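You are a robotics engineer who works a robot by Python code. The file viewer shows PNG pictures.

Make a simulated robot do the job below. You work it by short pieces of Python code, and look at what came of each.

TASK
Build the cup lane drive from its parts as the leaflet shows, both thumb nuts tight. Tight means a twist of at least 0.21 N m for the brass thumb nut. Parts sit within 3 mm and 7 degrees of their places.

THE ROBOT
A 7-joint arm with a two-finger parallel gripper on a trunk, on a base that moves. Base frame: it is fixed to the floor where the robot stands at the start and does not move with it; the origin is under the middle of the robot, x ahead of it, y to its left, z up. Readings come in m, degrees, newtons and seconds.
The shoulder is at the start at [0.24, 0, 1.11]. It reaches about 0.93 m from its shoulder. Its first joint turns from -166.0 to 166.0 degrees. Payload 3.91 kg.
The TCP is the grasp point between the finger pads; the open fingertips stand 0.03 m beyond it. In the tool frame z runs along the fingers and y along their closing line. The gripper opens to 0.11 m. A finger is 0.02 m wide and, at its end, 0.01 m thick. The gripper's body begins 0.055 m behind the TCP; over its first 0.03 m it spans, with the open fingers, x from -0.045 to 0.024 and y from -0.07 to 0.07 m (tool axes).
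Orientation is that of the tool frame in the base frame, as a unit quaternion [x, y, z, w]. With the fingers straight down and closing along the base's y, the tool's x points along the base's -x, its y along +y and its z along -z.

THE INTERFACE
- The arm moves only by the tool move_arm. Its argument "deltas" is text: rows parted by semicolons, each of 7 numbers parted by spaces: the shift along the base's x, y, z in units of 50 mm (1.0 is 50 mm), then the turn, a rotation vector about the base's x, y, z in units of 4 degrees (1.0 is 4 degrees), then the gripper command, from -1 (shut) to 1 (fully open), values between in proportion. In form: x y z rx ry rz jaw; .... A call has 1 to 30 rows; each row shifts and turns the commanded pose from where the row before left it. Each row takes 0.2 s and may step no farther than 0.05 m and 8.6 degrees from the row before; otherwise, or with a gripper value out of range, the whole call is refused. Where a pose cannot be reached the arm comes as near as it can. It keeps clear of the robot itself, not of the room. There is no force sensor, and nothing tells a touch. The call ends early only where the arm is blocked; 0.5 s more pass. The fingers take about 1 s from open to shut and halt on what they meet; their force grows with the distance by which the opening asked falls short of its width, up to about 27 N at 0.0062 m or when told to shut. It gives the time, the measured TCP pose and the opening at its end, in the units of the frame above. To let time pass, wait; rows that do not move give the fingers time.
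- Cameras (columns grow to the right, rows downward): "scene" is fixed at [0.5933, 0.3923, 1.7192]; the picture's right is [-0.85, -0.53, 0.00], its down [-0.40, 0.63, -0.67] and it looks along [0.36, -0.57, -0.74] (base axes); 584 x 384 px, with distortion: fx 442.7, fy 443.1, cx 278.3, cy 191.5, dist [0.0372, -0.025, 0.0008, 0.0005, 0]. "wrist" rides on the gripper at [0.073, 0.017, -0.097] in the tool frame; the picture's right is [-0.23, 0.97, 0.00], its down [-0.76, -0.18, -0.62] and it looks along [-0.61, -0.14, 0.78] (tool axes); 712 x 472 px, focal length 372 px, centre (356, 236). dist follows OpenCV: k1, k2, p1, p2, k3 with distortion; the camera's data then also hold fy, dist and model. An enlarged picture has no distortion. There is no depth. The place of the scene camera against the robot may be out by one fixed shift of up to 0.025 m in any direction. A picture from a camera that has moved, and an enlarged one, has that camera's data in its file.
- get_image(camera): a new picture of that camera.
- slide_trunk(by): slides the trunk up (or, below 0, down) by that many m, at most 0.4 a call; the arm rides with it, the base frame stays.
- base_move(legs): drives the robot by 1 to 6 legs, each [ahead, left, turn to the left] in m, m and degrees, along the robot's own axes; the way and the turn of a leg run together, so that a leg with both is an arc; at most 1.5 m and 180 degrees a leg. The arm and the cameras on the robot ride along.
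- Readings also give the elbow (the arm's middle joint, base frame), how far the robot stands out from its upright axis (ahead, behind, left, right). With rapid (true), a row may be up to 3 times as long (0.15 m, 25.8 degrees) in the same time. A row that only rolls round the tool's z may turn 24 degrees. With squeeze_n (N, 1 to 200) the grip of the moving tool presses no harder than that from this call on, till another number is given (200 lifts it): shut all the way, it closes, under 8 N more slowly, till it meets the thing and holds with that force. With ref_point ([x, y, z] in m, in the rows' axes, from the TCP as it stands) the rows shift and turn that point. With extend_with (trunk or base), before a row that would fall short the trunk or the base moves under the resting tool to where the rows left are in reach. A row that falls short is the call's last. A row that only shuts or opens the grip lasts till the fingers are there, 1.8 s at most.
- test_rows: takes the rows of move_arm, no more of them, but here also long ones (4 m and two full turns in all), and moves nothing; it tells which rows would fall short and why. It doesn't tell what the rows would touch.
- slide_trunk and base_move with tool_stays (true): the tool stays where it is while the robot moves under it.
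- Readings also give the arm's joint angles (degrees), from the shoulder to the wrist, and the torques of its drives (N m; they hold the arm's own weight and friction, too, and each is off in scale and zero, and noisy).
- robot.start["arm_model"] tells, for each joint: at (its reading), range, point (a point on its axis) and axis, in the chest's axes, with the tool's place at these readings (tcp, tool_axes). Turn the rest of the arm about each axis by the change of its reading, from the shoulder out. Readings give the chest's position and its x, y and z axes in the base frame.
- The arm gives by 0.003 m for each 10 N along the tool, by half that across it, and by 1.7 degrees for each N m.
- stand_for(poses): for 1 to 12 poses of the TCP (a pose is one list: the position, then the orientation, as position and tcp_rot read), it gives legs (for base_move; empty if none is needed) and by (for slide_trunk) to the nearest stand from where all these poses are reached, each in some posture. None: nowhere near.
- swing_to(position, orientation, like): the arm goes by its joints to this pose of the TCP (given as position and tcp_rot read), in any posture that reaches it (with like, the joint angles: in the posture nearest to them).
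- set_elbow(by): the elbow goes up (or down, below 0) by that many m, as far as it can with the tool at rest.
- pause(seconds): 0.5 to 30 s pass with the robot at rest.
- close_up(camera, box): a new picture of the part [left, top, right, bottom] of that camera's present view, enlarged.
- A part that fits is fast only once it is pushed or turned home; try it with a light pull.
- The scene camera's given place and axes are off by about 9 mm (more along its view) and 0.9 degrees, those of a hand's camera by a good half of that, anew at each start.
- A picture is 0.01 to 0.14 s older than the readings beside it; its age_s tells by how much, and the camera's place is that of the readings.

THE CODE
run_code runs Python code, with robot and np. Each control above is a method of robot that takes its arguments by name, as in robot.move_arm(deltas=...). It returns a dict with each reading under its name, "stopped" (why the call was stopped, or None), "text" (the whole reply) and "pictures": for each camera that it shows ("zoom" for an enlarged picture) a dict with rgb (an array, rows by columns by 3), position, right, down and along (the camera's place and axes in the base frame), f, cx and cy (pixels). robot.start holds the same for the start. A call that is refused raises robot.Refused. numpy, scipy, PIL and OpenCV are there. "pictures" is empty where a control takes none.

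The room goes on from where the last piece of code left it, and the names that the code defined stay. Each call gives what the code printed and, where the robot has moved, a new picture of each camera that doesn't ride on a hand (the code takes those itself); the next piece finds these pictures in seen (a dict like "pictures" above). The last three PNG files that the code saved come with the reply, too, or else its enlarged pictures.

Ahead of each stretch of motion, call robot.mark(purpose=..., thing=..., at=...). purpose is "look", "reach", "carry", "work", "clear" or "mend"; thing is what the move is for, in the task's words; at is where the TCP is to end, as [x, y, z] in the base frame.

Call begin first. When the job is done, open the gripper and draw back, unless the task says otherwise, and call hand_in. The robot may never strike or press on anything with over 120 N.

Request:
begin()

```text
The code runs in /workdir/runs/start0.
clock: 0.0
position: [0.537, 0.0958, 1.192]
tcp_rot: [0.002, 1.0, 0.0, 0.0]
finger_gap: 0.11
joint angles: [50.9, 112.0, -52.3, 119.5, -50.5, 107.9, -97.3]
joint torques: [-0.14, 12.38, 5.86, -4.05, 0.02, 0.06, -0.06]
elbow: [0.4668, -0.2365, 1.2656]
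trunk travel left (down, up): [-0.625, 0.057]
robot x, y, heading: [-0.0012, 0.0016, 0.1]
stands out: [0.582, 0.34, 0.34, 0.34]
chest position: [0.139, 0.0, 1.1098]
chest axes: [[1.0, 0.0, 0.0], [0.0, 1.0, 0.0], [0.0, 0.0, 1.0]]
at 0 s; pictures: scene
```

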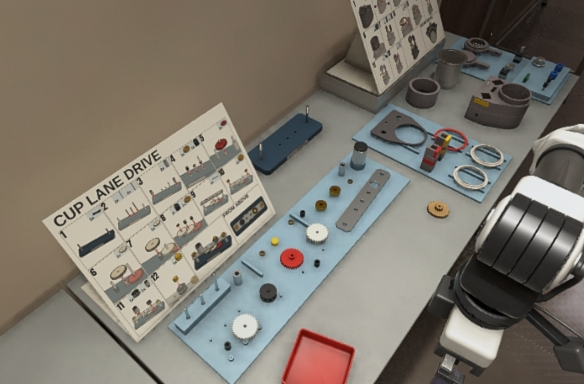

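```python
print(robot.start.keys())
for k,v in robot.start.items():
    if k!='pictures': print(k, v)
from PIL import Image
import os
def save(p,name,scale=1):
    im=Image.fromarray(np.asarray(p['rgb']).astype(np.uint8))
    if scale!=1: im=im.resize((int(im.width*scale),int(im.height*scale)),Image.LANCZOS)
    im.save(name)
r=robot.close_up(camera='scene',box=[30,90,290,350]); p=r['pictures']['zoom']; print(p['rgb'].shape); save(p,'a.png')
r=robot.close_up(camera='scene',box=[160,130,420,384]); p=r['pictures']['zoom']; save(p,'b.png')
r=robot.get_image(camera='wrist'); p=r['pictures']['wrist']; save(p,'c.png'); print({k:v for k,v in p.items() if k!='rgb'})
```

```text
dict_keys(['stopped', 'text', 'clock', 'position', 'tcp_rot', 'finger_gap', 'joint angles', 'joint torques', 'elbow', 'trunk travel left (down, up)', 'robot x, y, heading', 'stands out', 'chest position', 'chest axes', 'pictures', 'arm_model'])
stopped None
text clock: 0.0
position: [0.537, 0.0958, 1.192]
tcp_rot: [0.002, 1.0, 0.0, 0.0]
finger_gap: 0.11
joint angles: [50.9, 112.0, -52.3, 119.5, -50.5, 107.9, -97.3]
joint torques: [-0.14, 12.38, 5.86, -4.05, 0.02, 0.06, -0.06]
elbow: [0.4668, -0.2365, 1.2656]
trunk travel left (down, up): [-0.625, 0.057]
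robot x, y, heading: [-0.0012, 0.0016, 0.1]
stands out: [0.582, 0.34, 0.34, 0.34]
chest position: [0.139, 0.0, 1.1098]
chest axes: [[1.0, 0.0, 0.0], [0.0, 1.0, 0.0], [0.0, 0.0, 1.0]]
clock 0.0
position [0.537, 0.0958, 1.192]
tcp_rot [0.002, 1.0, 0.0, 0.0]
finger_gap 0.11
joint angles [50.9, 112.0, -52.3, 119.5, -50.5, 107.9, -97.3]
joint torques [-0.14, 12.38, 5.86, -4.05, 0.02, 0.06, -0.06]
elbow [0.4668, -0.2365, 1.2656]
trunk travel left (down, up) [-0.625, 0.057]
robot x, y, heading [-0.0012, 0.0016, 0.1]
stands out [0.582, 0.34, 0.34, 0.34]
chest position [0.139, 0.0, 1.1098]
chest axes [[1.0, 0.0, 0.0], [0.0, 1.0, 0.0], [0.0, 0.0, 1.0]]
arm_model {'at': [50.92, 112.04, -52.33, 119.53, -50.51, 107.91, -97.25], 'range': [[-164.0, 164.0], [-66.0, 124.0], [-147.0, 147.0], [2.0, 147.0], [-164.0, 164.0], [-115.0, 115.0], [-172.0, 172.0]], 'point': [[0.1, 0.0, 0.1], [0.1, 0.0, 0.0], [0.1631, -0.0777, 0.0405], [0.327, -0.2351, 0.1551], [0.367, -0.1367, 0.2119], [0.3966, 0.0943, 0.2873], [0.3966, 0.0943, 0.2173]], 'axis': [[0.0, 0.0, -1.0], [-0.7762, -0.6305, 0.0], [0.5844, -0.7195, 0.3752], [-0.6616, -0.1547, 0.7338], [0.1208, 0.9437, 0.3079], [-0.9919, 0.1272, -0.0008], [0.0008, 0.0004, -1.0]], 'slides': [False, False, False, False, False, False, False], 'tcp': [0.3967, 0.0944, 0.0823], 'tool_axes': [[-1.0, 0.001, -0.0008], [0.001, 1.0, 0.0004], [0.0008, 0.0004, -1.0]]}
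(385, 584, 3)
{'position': array([0.4632, 0.1119, 1.29  ]), 'right': array([0.2281, 0.9736, 0.0013]), 'down': array([ 0.7603, -0.179 ,  0.6244]), 'along': array([ 0.6081, -0.1414, -0.7811]), 'f': 371.8, 'cx': 356.0, 'cy': 236.0, 'age_s': 0.017}
at 0 s; pictures: a.png, b.png, c.png
```

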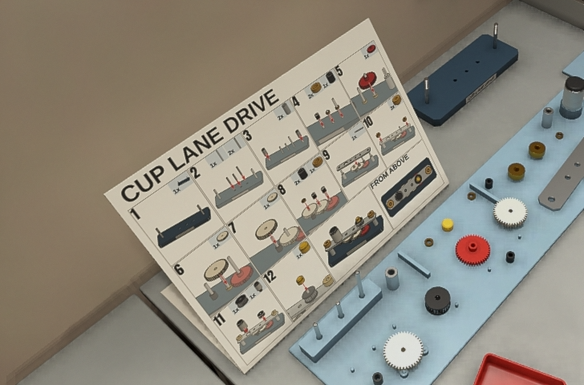

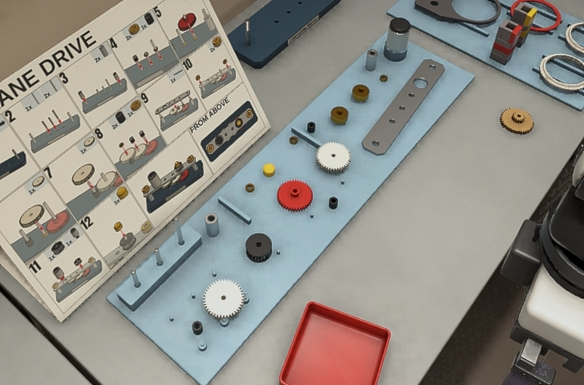

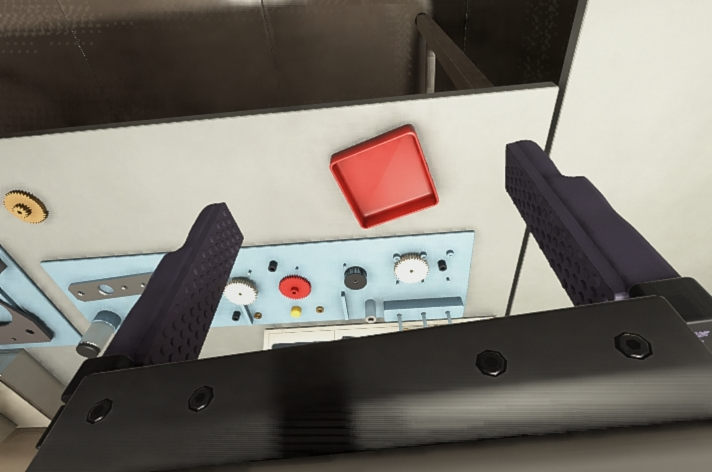

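```python
def zoom(cam,box,name=None,scale=1):
    r=robot.close_up(camera=cam,box=list(box)); p=r['pictures']['zoom']
    if name: save(p,name,scale)
    return p
p=zoom('scene',[45,190,145,256],'a.png',2); print({k:v for k,v in p.items() if k!='rgb'})
p=zoom('scene',[100,150,200,216],'b.png',2)
p=zoom('scene',[160,115,260,181],'c.png',2)
```

```text
{'position': array([0.5933, 0.3923, 1.7192]), 'right': array([-0.8453, -0.5343,  0.    ]), 'down': array([-0.3959,  0.6264, -0.6715]), 'along': array([ 0.3588, -0.5677, -0.741 ]), 'f': 2594.2, 'cx': 1359.6, 'cy': 9.2, 'age_s': 0.045}
at 0 s; pictures: a.png, b.png, c.png
```

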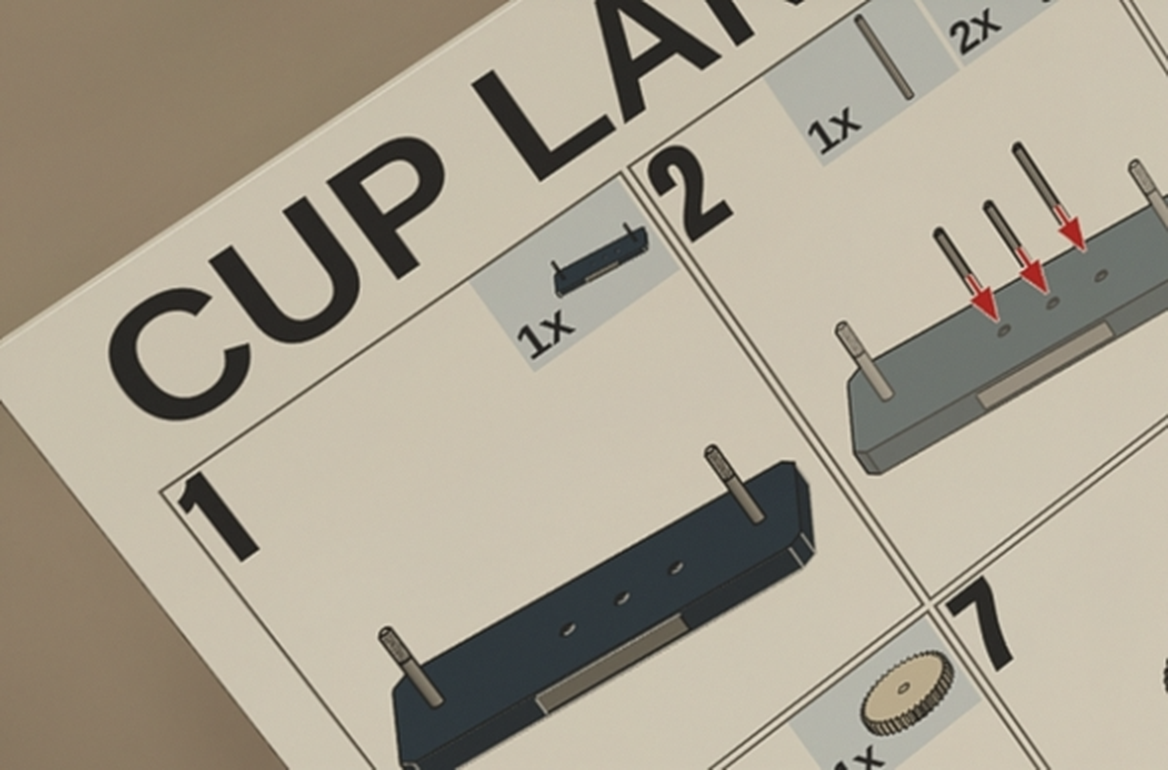

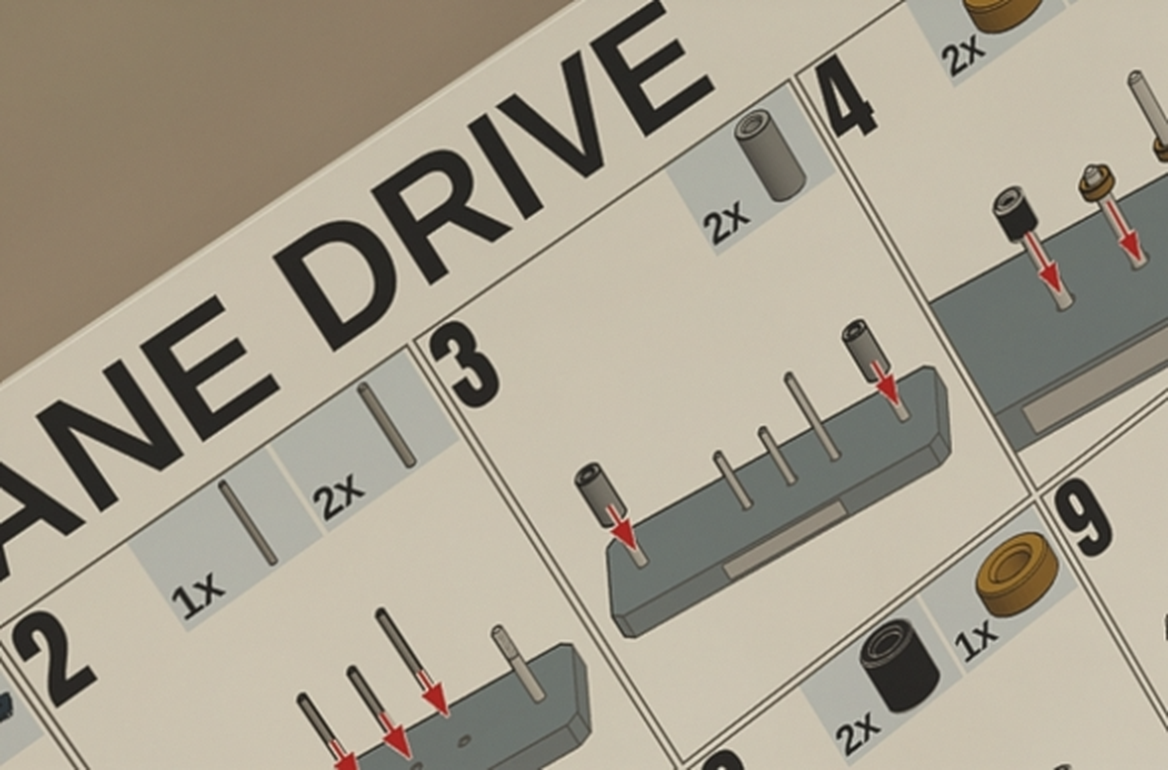

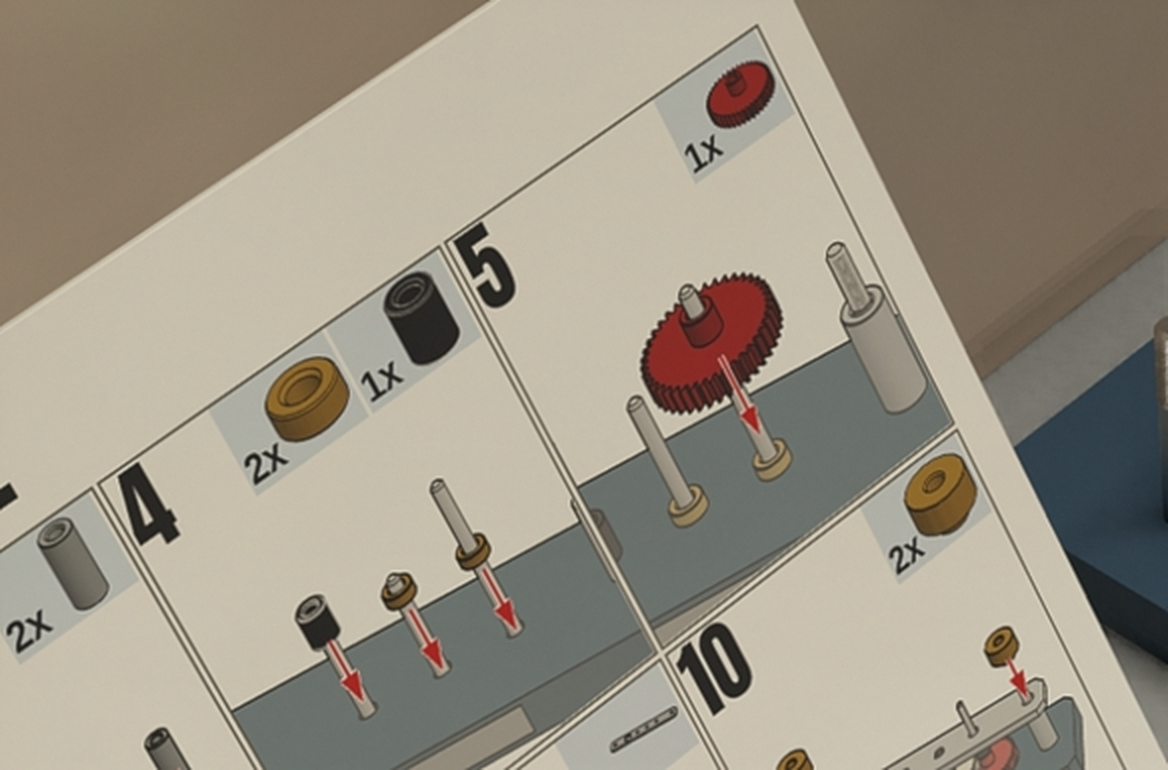

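```python
import cv2
S0=robot.start['pictures']['scene']; print({k:v for k,v in S0.items() if k!='rgb'})
# mosaic in undistorted normalised coordinates at 6x
F6=442.7*6
def mosaic(cam,box,F,step=(88,56),size=(97,64)):
    l,t,r_,b=box
    tiles=[]
    xs=np.arange(l,r_,step[0]); ys=np.arange(t,b,step[1])
    W0,H0=(584,384) if cam=='scene' else (712,472)
    for y in ys:
        for x in xs:
            x0=min(x,W0-size[0]); y0=min(y,H0-size[1])
            tiles.append(zoom(cam,[int(x0),int(y0),int(x0+size[0]),int(y0+size[1])]))
    n0=np.min([[-p['cx']/p['f'],-p['cy']/p['f']] for p in tiles],0)
    n1=np.max([[(p['rgb'].shape[1]-p['cx'])/p['f'],(p['rgb'].shape[0]-p['cy'])/p['f']] for p in tiles],0)
    W,H=((n1-n0)*F).astype(int); cx,cy=-n0*F
    acc=np.zeros((H,W,3),np.float32); wt=np.zeros((H,W),np.float32)
    for p in tiles:
        s=F/p['f']; M=np.array([[s,0,cx-s*p['cx']],[0,s,cy-s*p['cy']]])
        h,w=p['rgb'].shape[:2]
        m=np.minimum.outer(np.minimum(np.arange(h),np.arange(h)[::-1]),np.minimum(np.arange(w),np.arange(w)[::-1])).astype(np.float32).clip(0,30)
        wm=cv2.warpAffine(m,M,(W,H))
        acc+=cv2.warpAffine(p['rgb'].astype(np.float32),M,(W,H),flags=cv2.INTER_CUBIC,borderMode=cv2.BORDER_REPLICATE)*wm[...,None]; wt+=wm
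    out=dict(tiles[0]); out.update(rgb=(acc/np.maximum(wt,1e-3)[...,None]).clip(0,255).astype(np.uint8),f=F,cx=cx,cy=cy)
    return out
M0=mosaic('scene',[30,80,470,384],F6)
print(M0['rgb'].shape,M0['cx'],M0['cy'])
save(M0,'a.png',0.5)
```

```text
{'position': array([0.5933, 0.3923, 1.7192]), 'right': array([-0.8453, -0.5343,  0.    ]), 'down': array([-0.3959,  0.6264, -0.6715]), 'along': array([ 0.3588, -0.5677, -0.741 ]), 'f': 442.7, 'cx': 278.3, 'cy': 191.5, 'fy': 443.1, 'dist': array([ 0.0372, -0.025 ,  0.0008,  0.0005,  0.    ]), 'model': 'radial', 'age_s': 0.045}
(1814, 2679, 3) 1480.7180911095331 667.3599220477456
at 0 s; pictures: a.png
```

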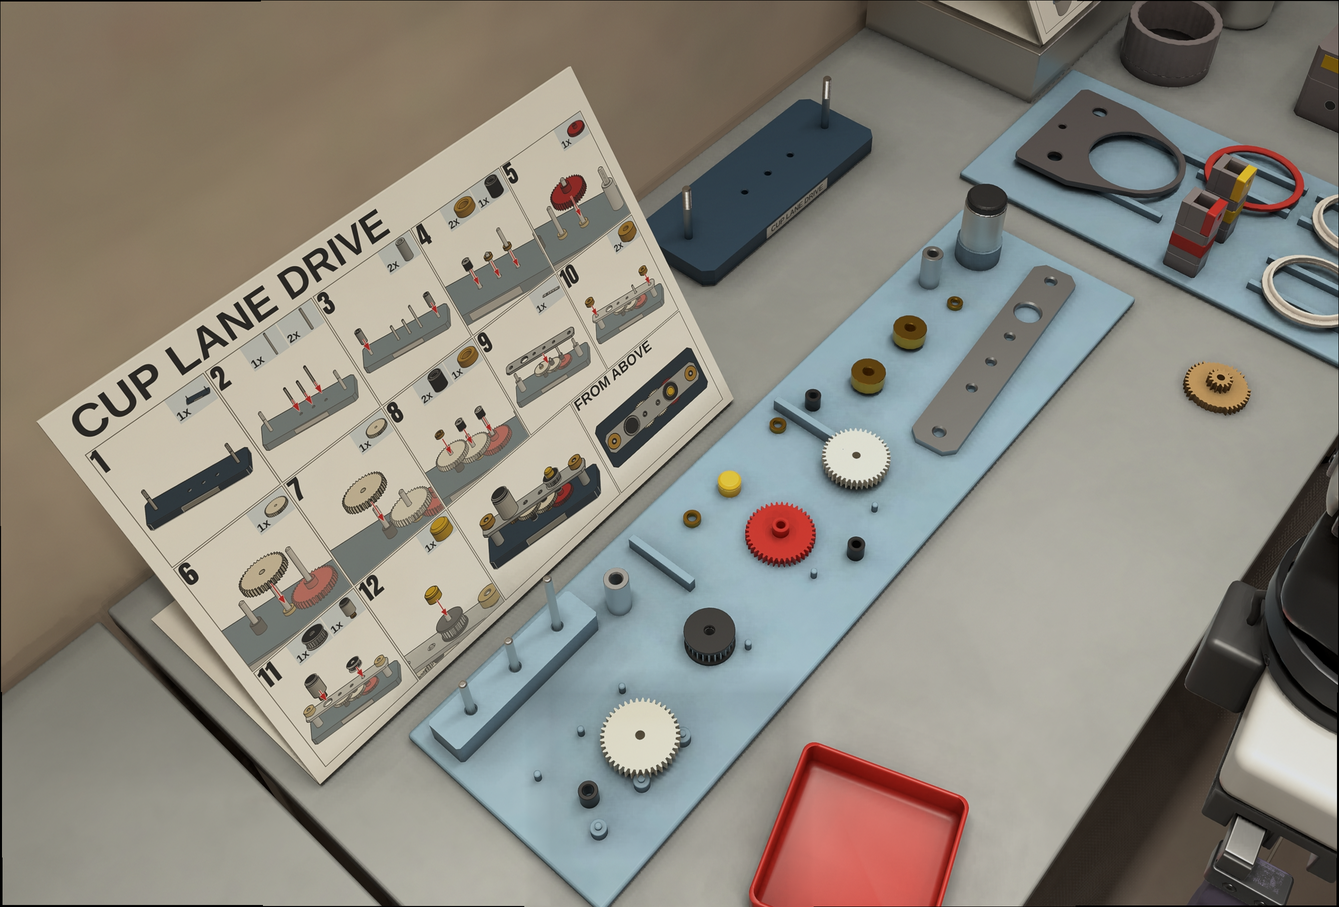

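```python
src=np.float32([[38,422],[570,67],[733,401],[322,782]])*2
W,H=2100,1500
Hm=cv2.getPerspectiveTransform(src,np.float32([[0,0],[W,0],[W,H],[0,H]]))
L=cv2.warpPerspective(M0['rgb'],Hm,(W,H),flags=cv2.INTER_CUBIC)
Image.fromarray(L[180:1500,:]).resize((1680,1056),Image.LANCZOS).save('a.png')
Image.fromarray(L[620:1080,0:1280]).resize((1920,690),Image.LANCZOS).save('b.png')
Image.fromarray(L[620:1500,820:2100]).resize((1920,1320),Image.LANCZOS).save('c.png')
```

```text
at 0 s; pictures: a.png, b.png, c.png
```

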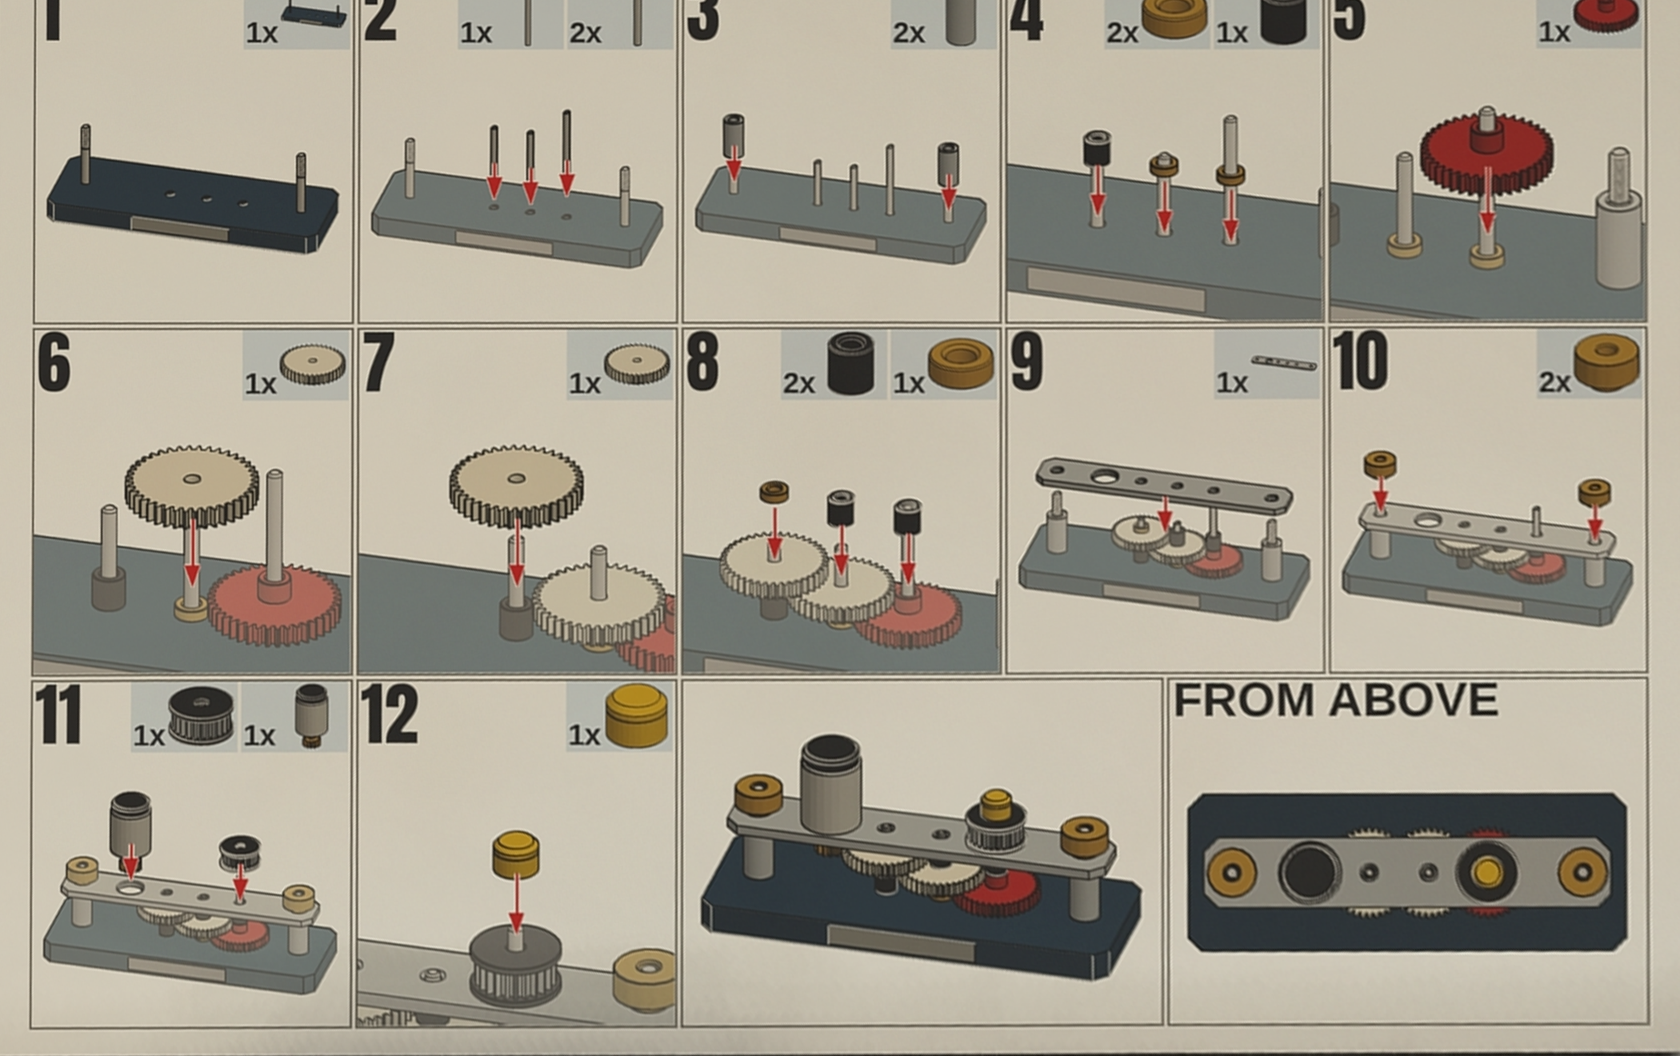

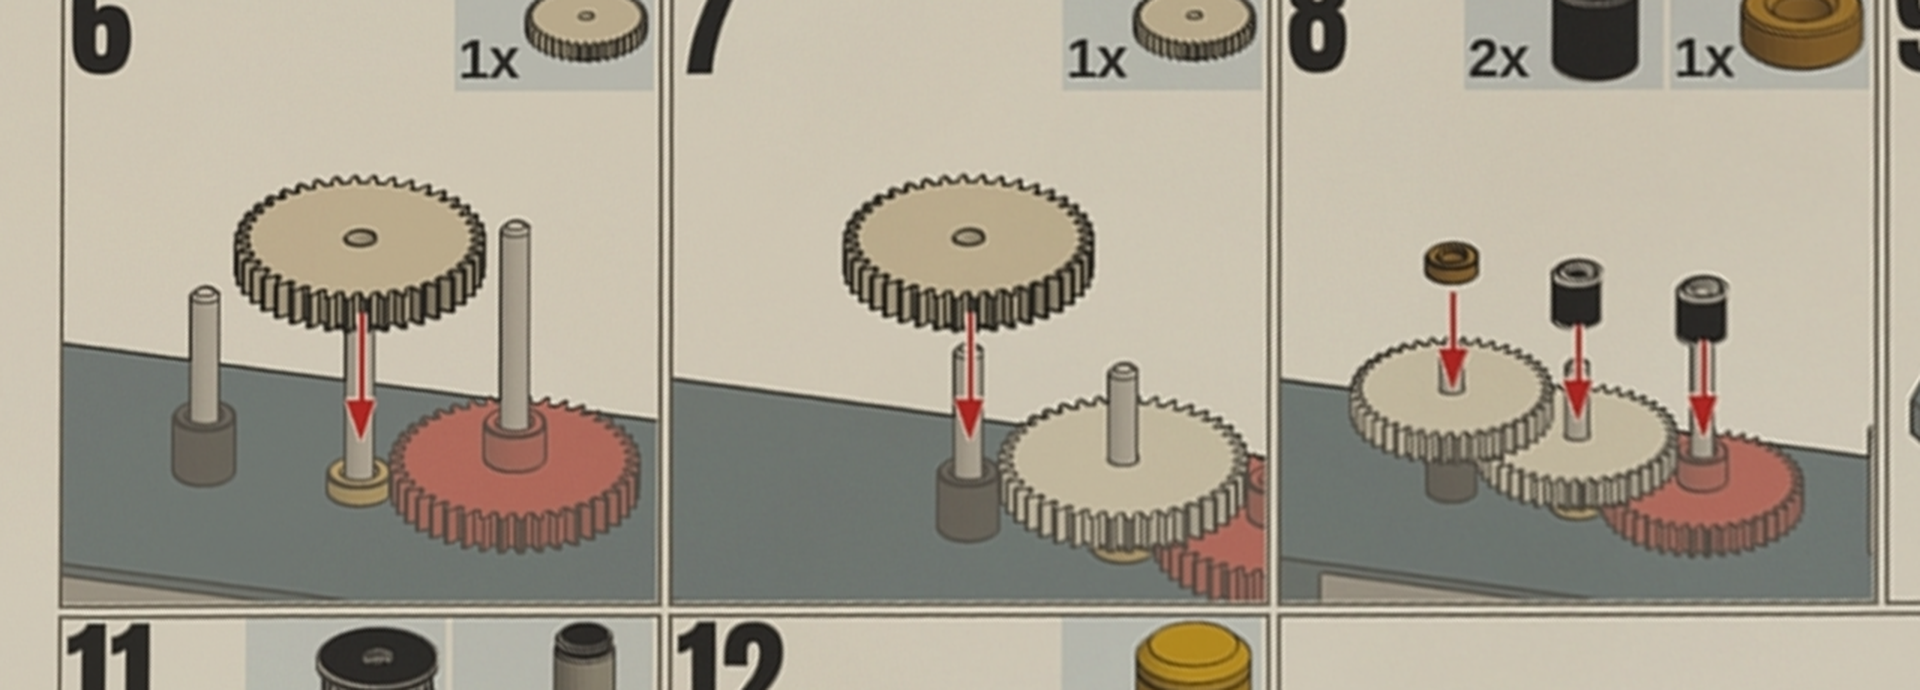

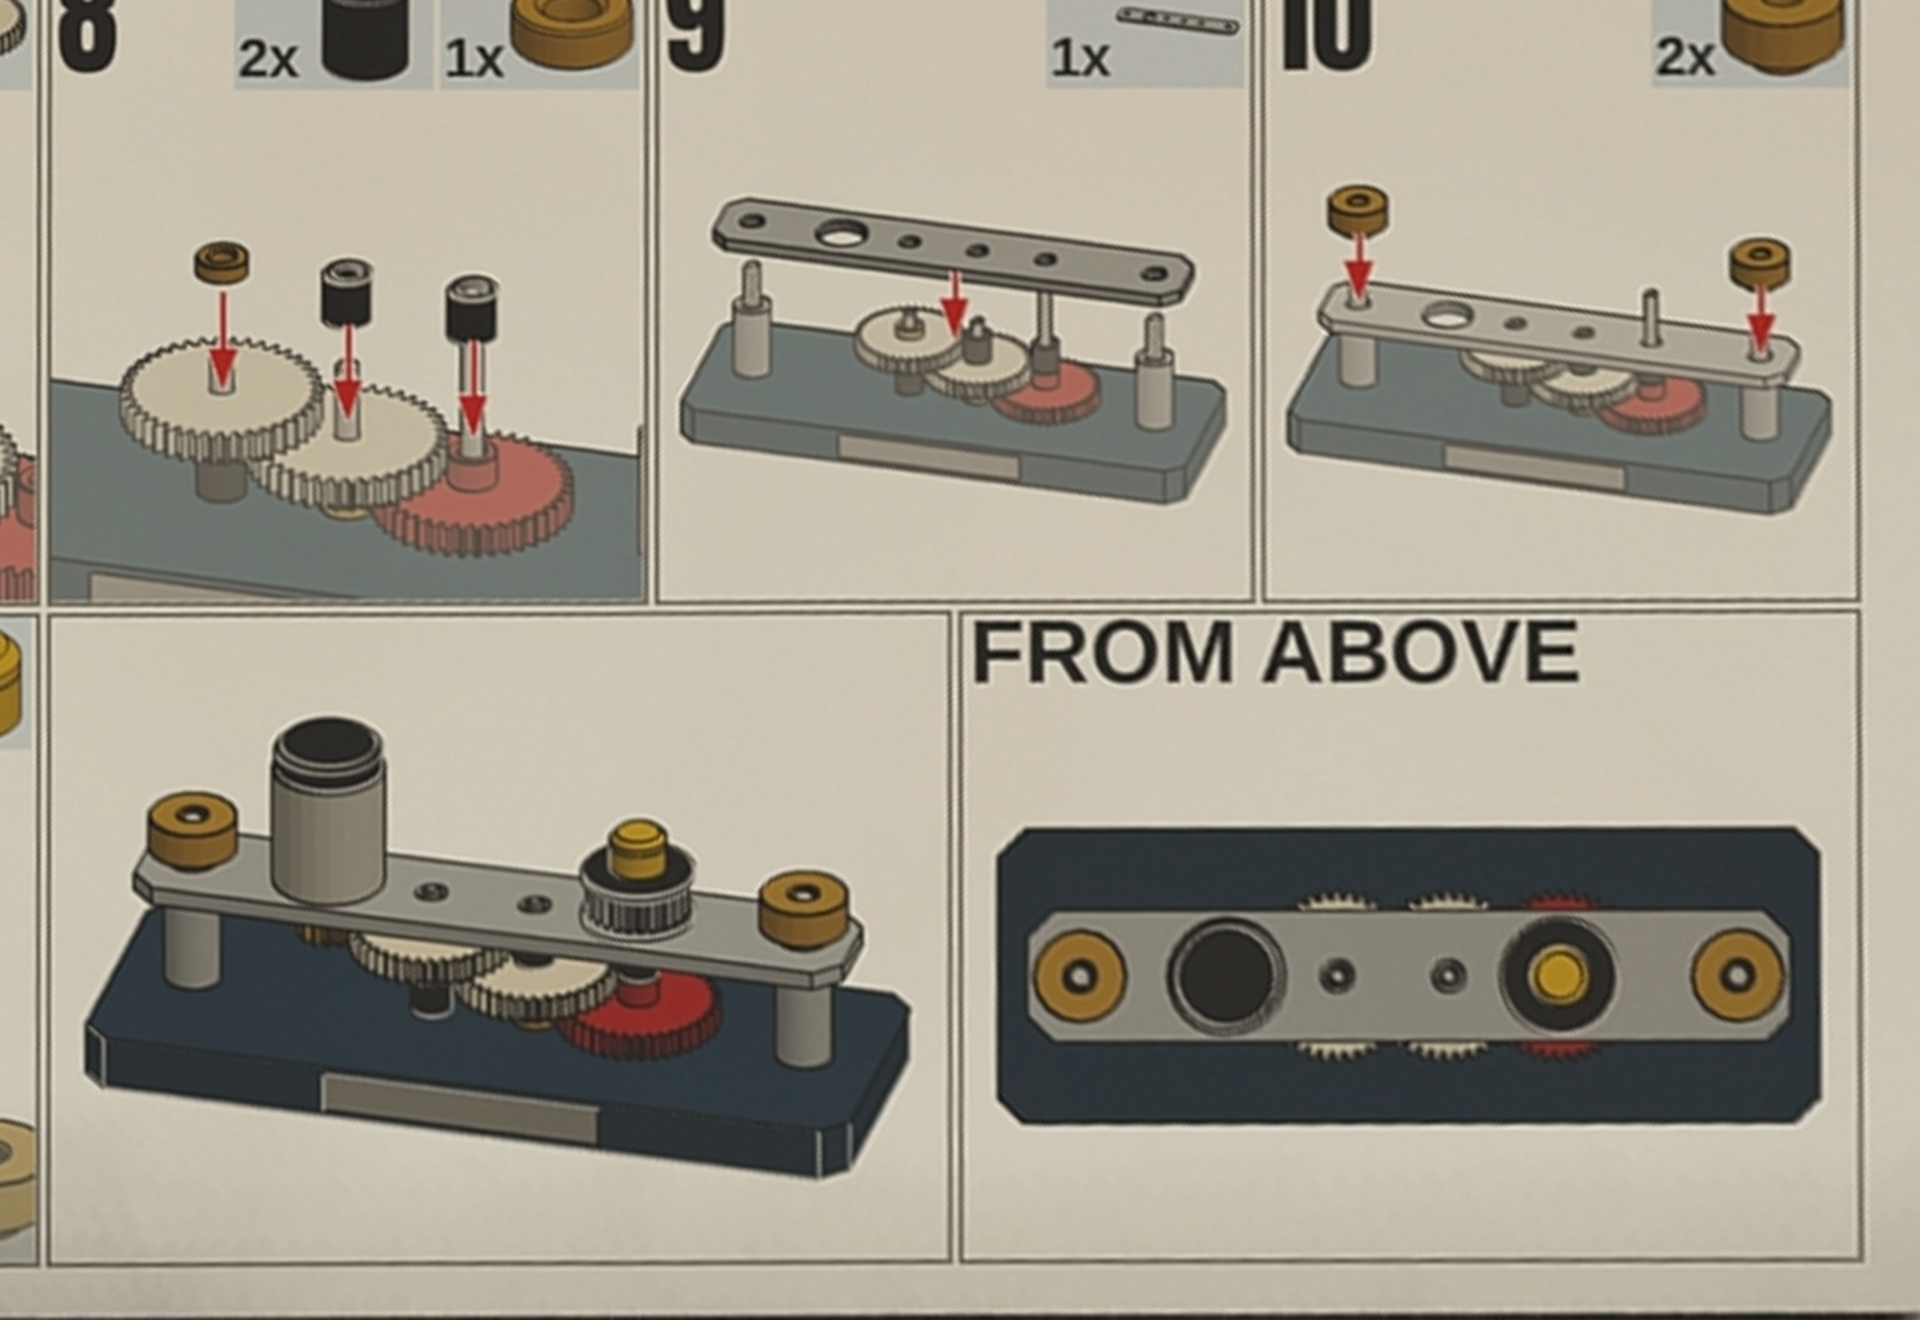

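```python
def crop(p,box,name,scale=1):
    l,t,r_,b=[int(v) for v in box]
    im=Image.fromarray(p['rgb'][t:b,l:r_]); im=im.resize((int(im.width*scale),int(im.height*scale)),Image.LANCZOS); im.save(name)
crop(M0,[800,1050,1600,1814],'a.png',2)
crop(M0,[1250,650,2000,1250],'b.png',2)
crop(M0,[1250,100,2300,850],'c.png',1.6)
```

```text
at 0 s; pictures: a.png, b.png, c.png
```

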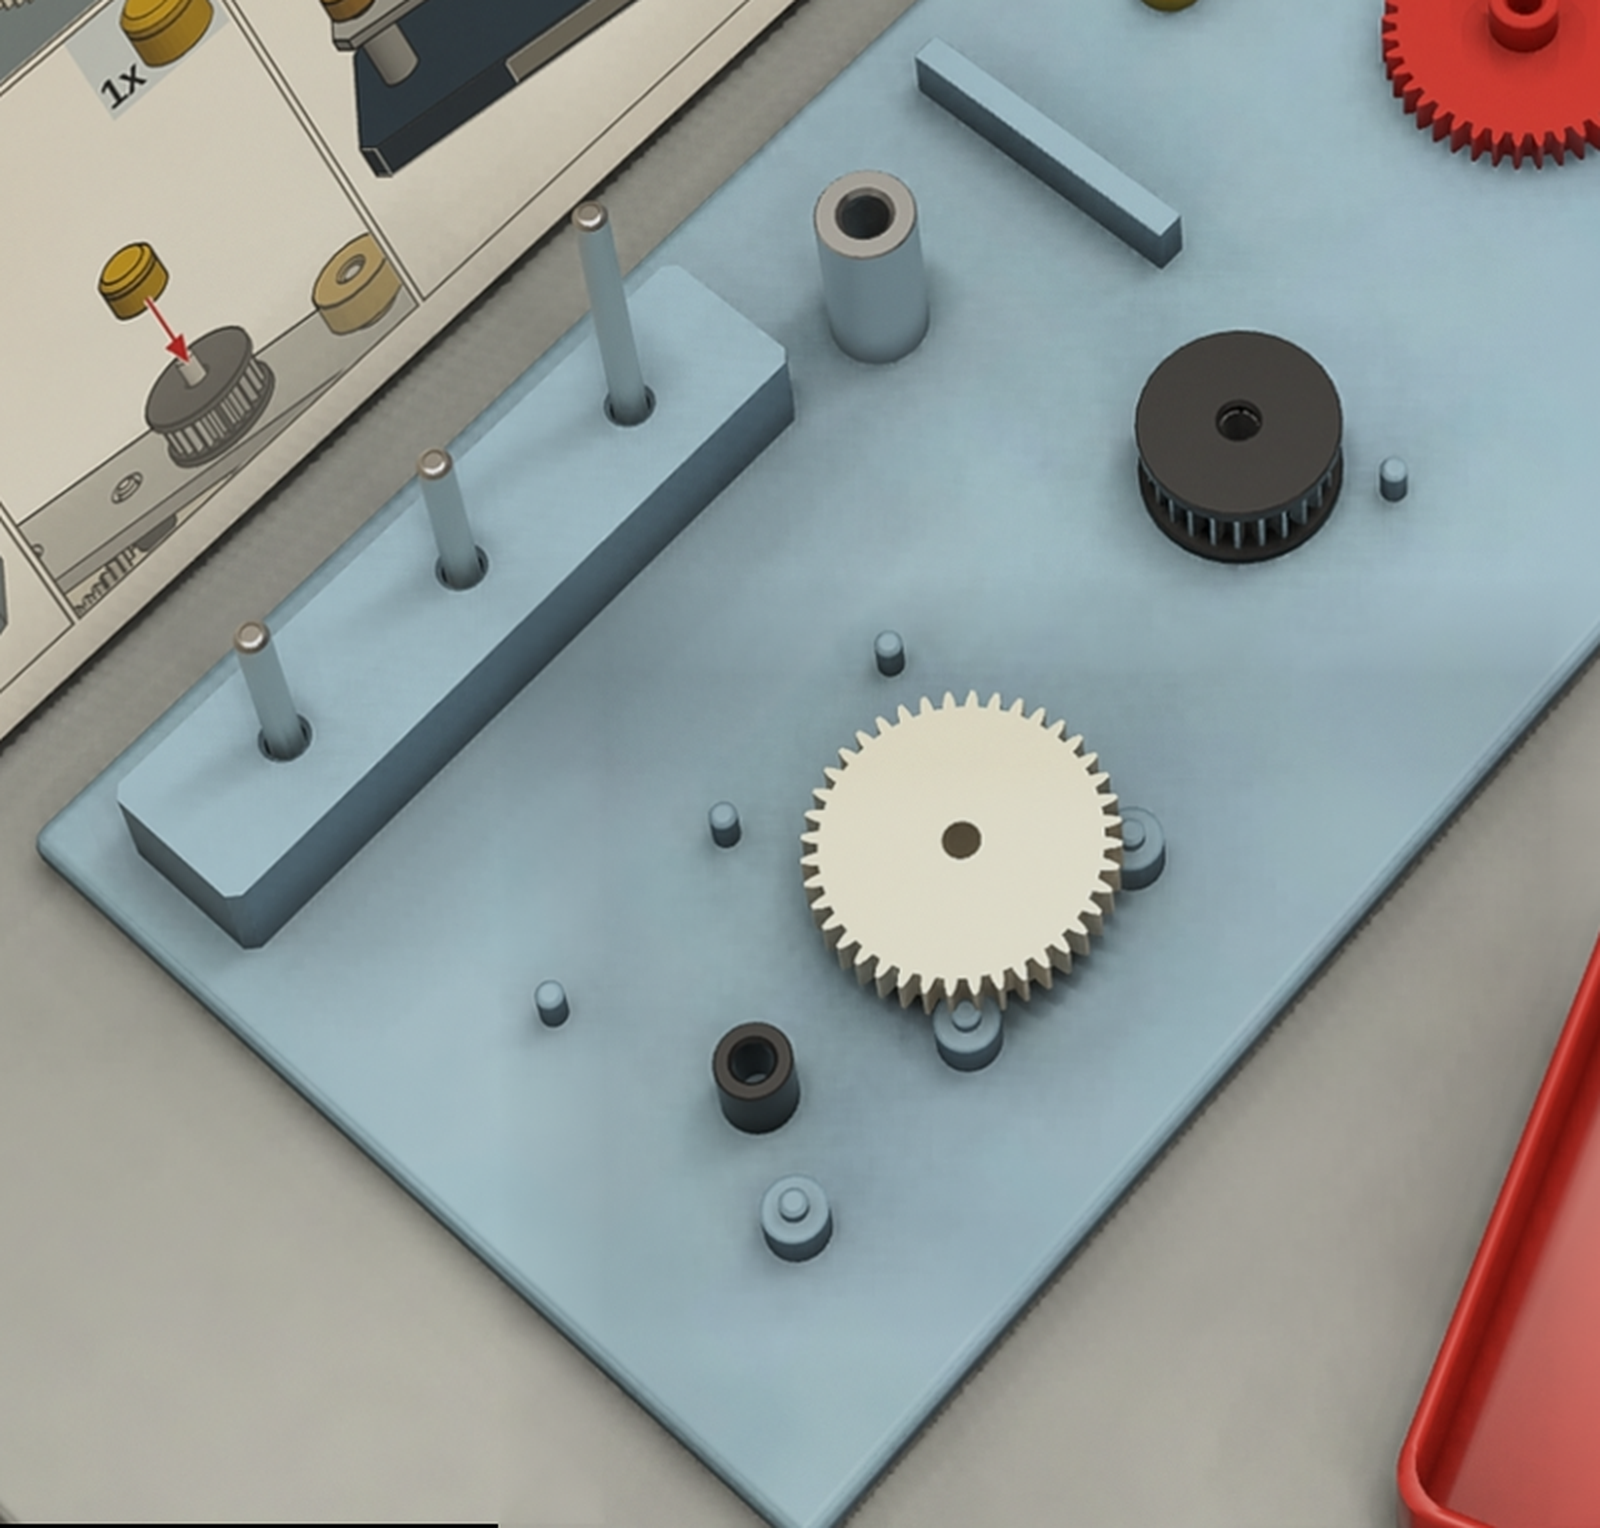

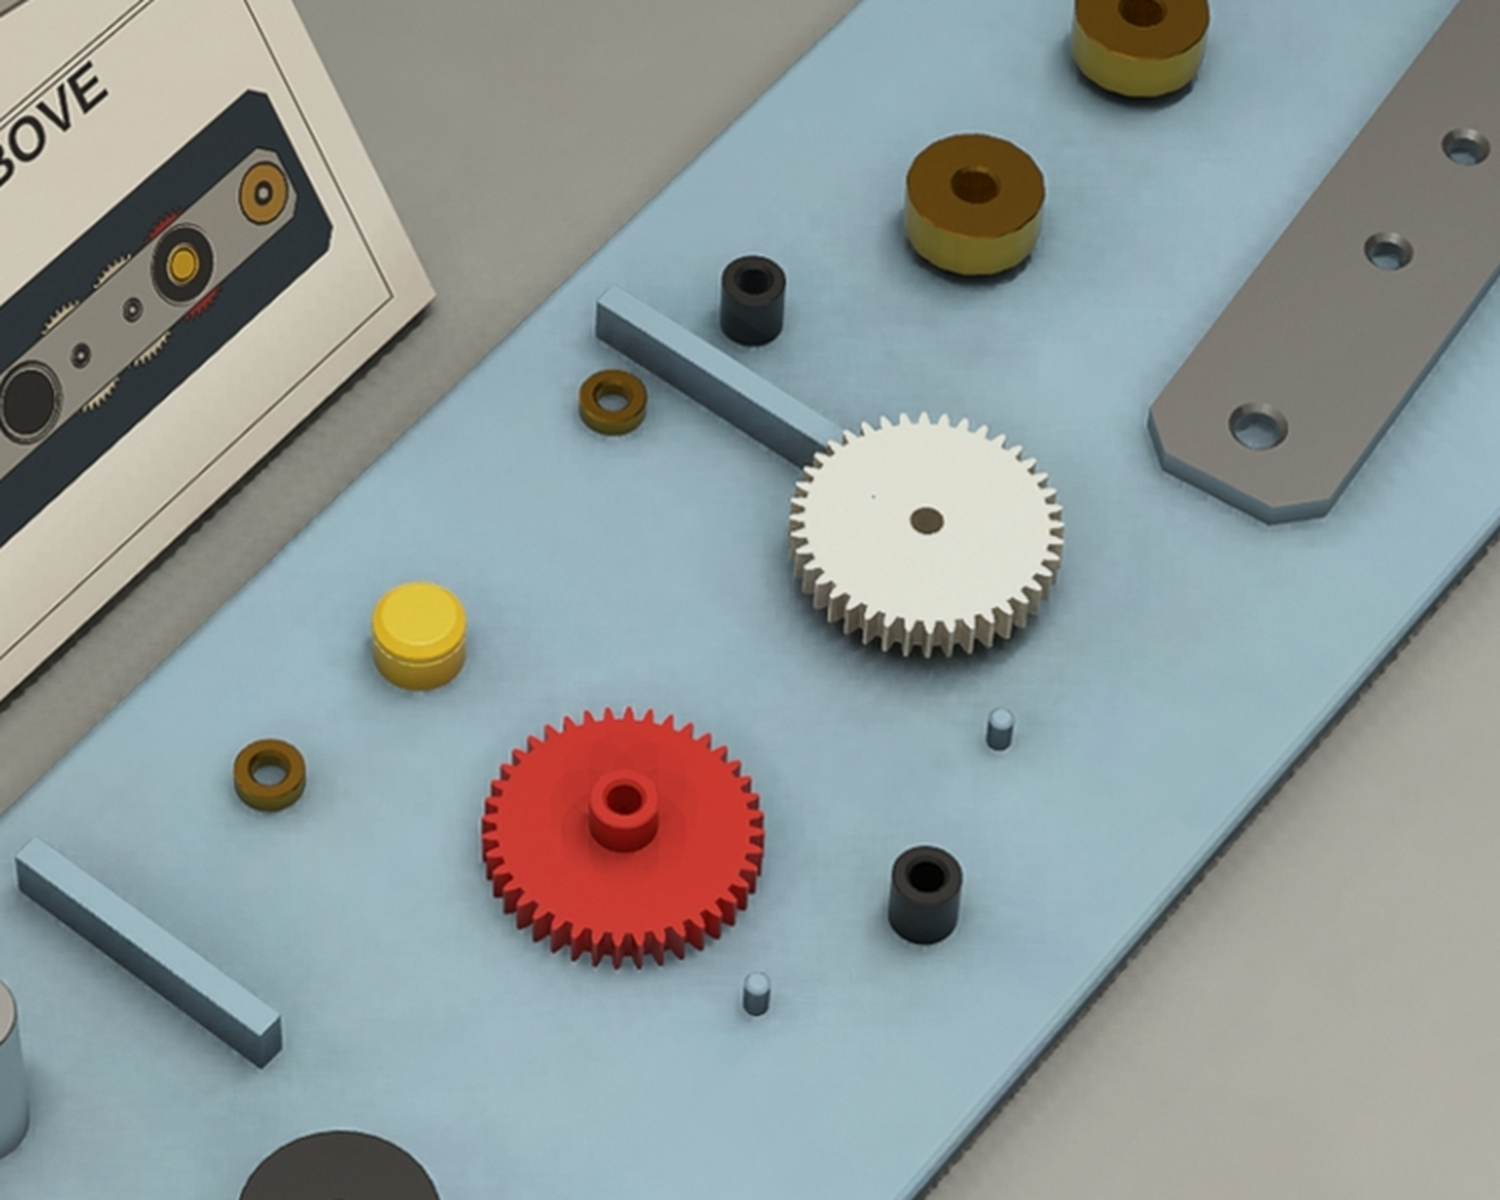

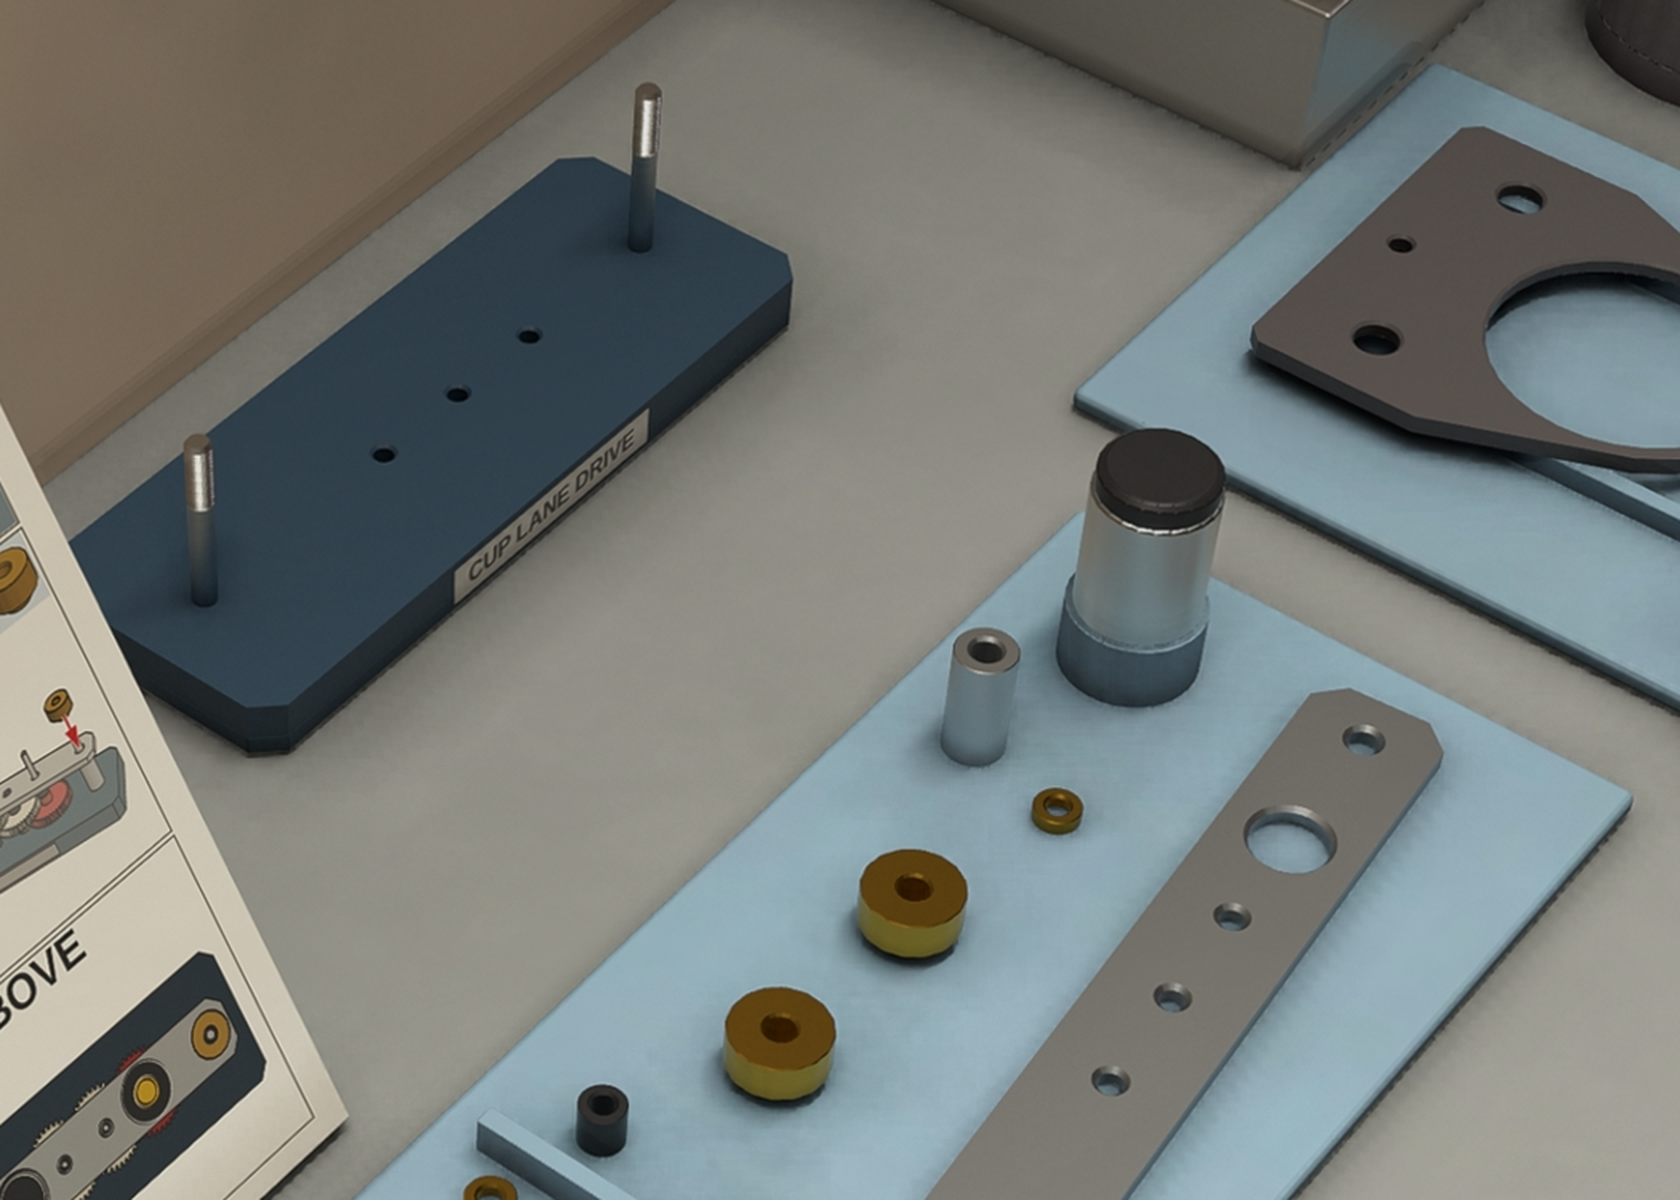

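```python
W0=mosaic('wrist',[0,170,560,380],371.8*4,step=(160,100),size=(178,118))
print(W0['rgb'].shape,{k:v for k,v in W0.items() if k!='rgb'})
crop(W0,[800,150,2100,800],'a.png',1.4)
crop(W0,[0,150,1000,800],'b.png',1.4)
```

```text
(1207, 2631, 3) {'position': array([0.4632, 0.1119, 1.29  ]), 'right': array([0.2281, 0.9736, 0.0013]), 'down': array([ 0.7603, -0.179 ,  0.6244]), 'along': array([ 0.6081, -0.1414, -0.7811]), 'f': 1487.2, 'cx': np.float64(1423.9042560344249), 'cy': np.float64(263.9822497142473), 'age_s': 0.017}
at 0 s; pictures: a.png, b.png
```

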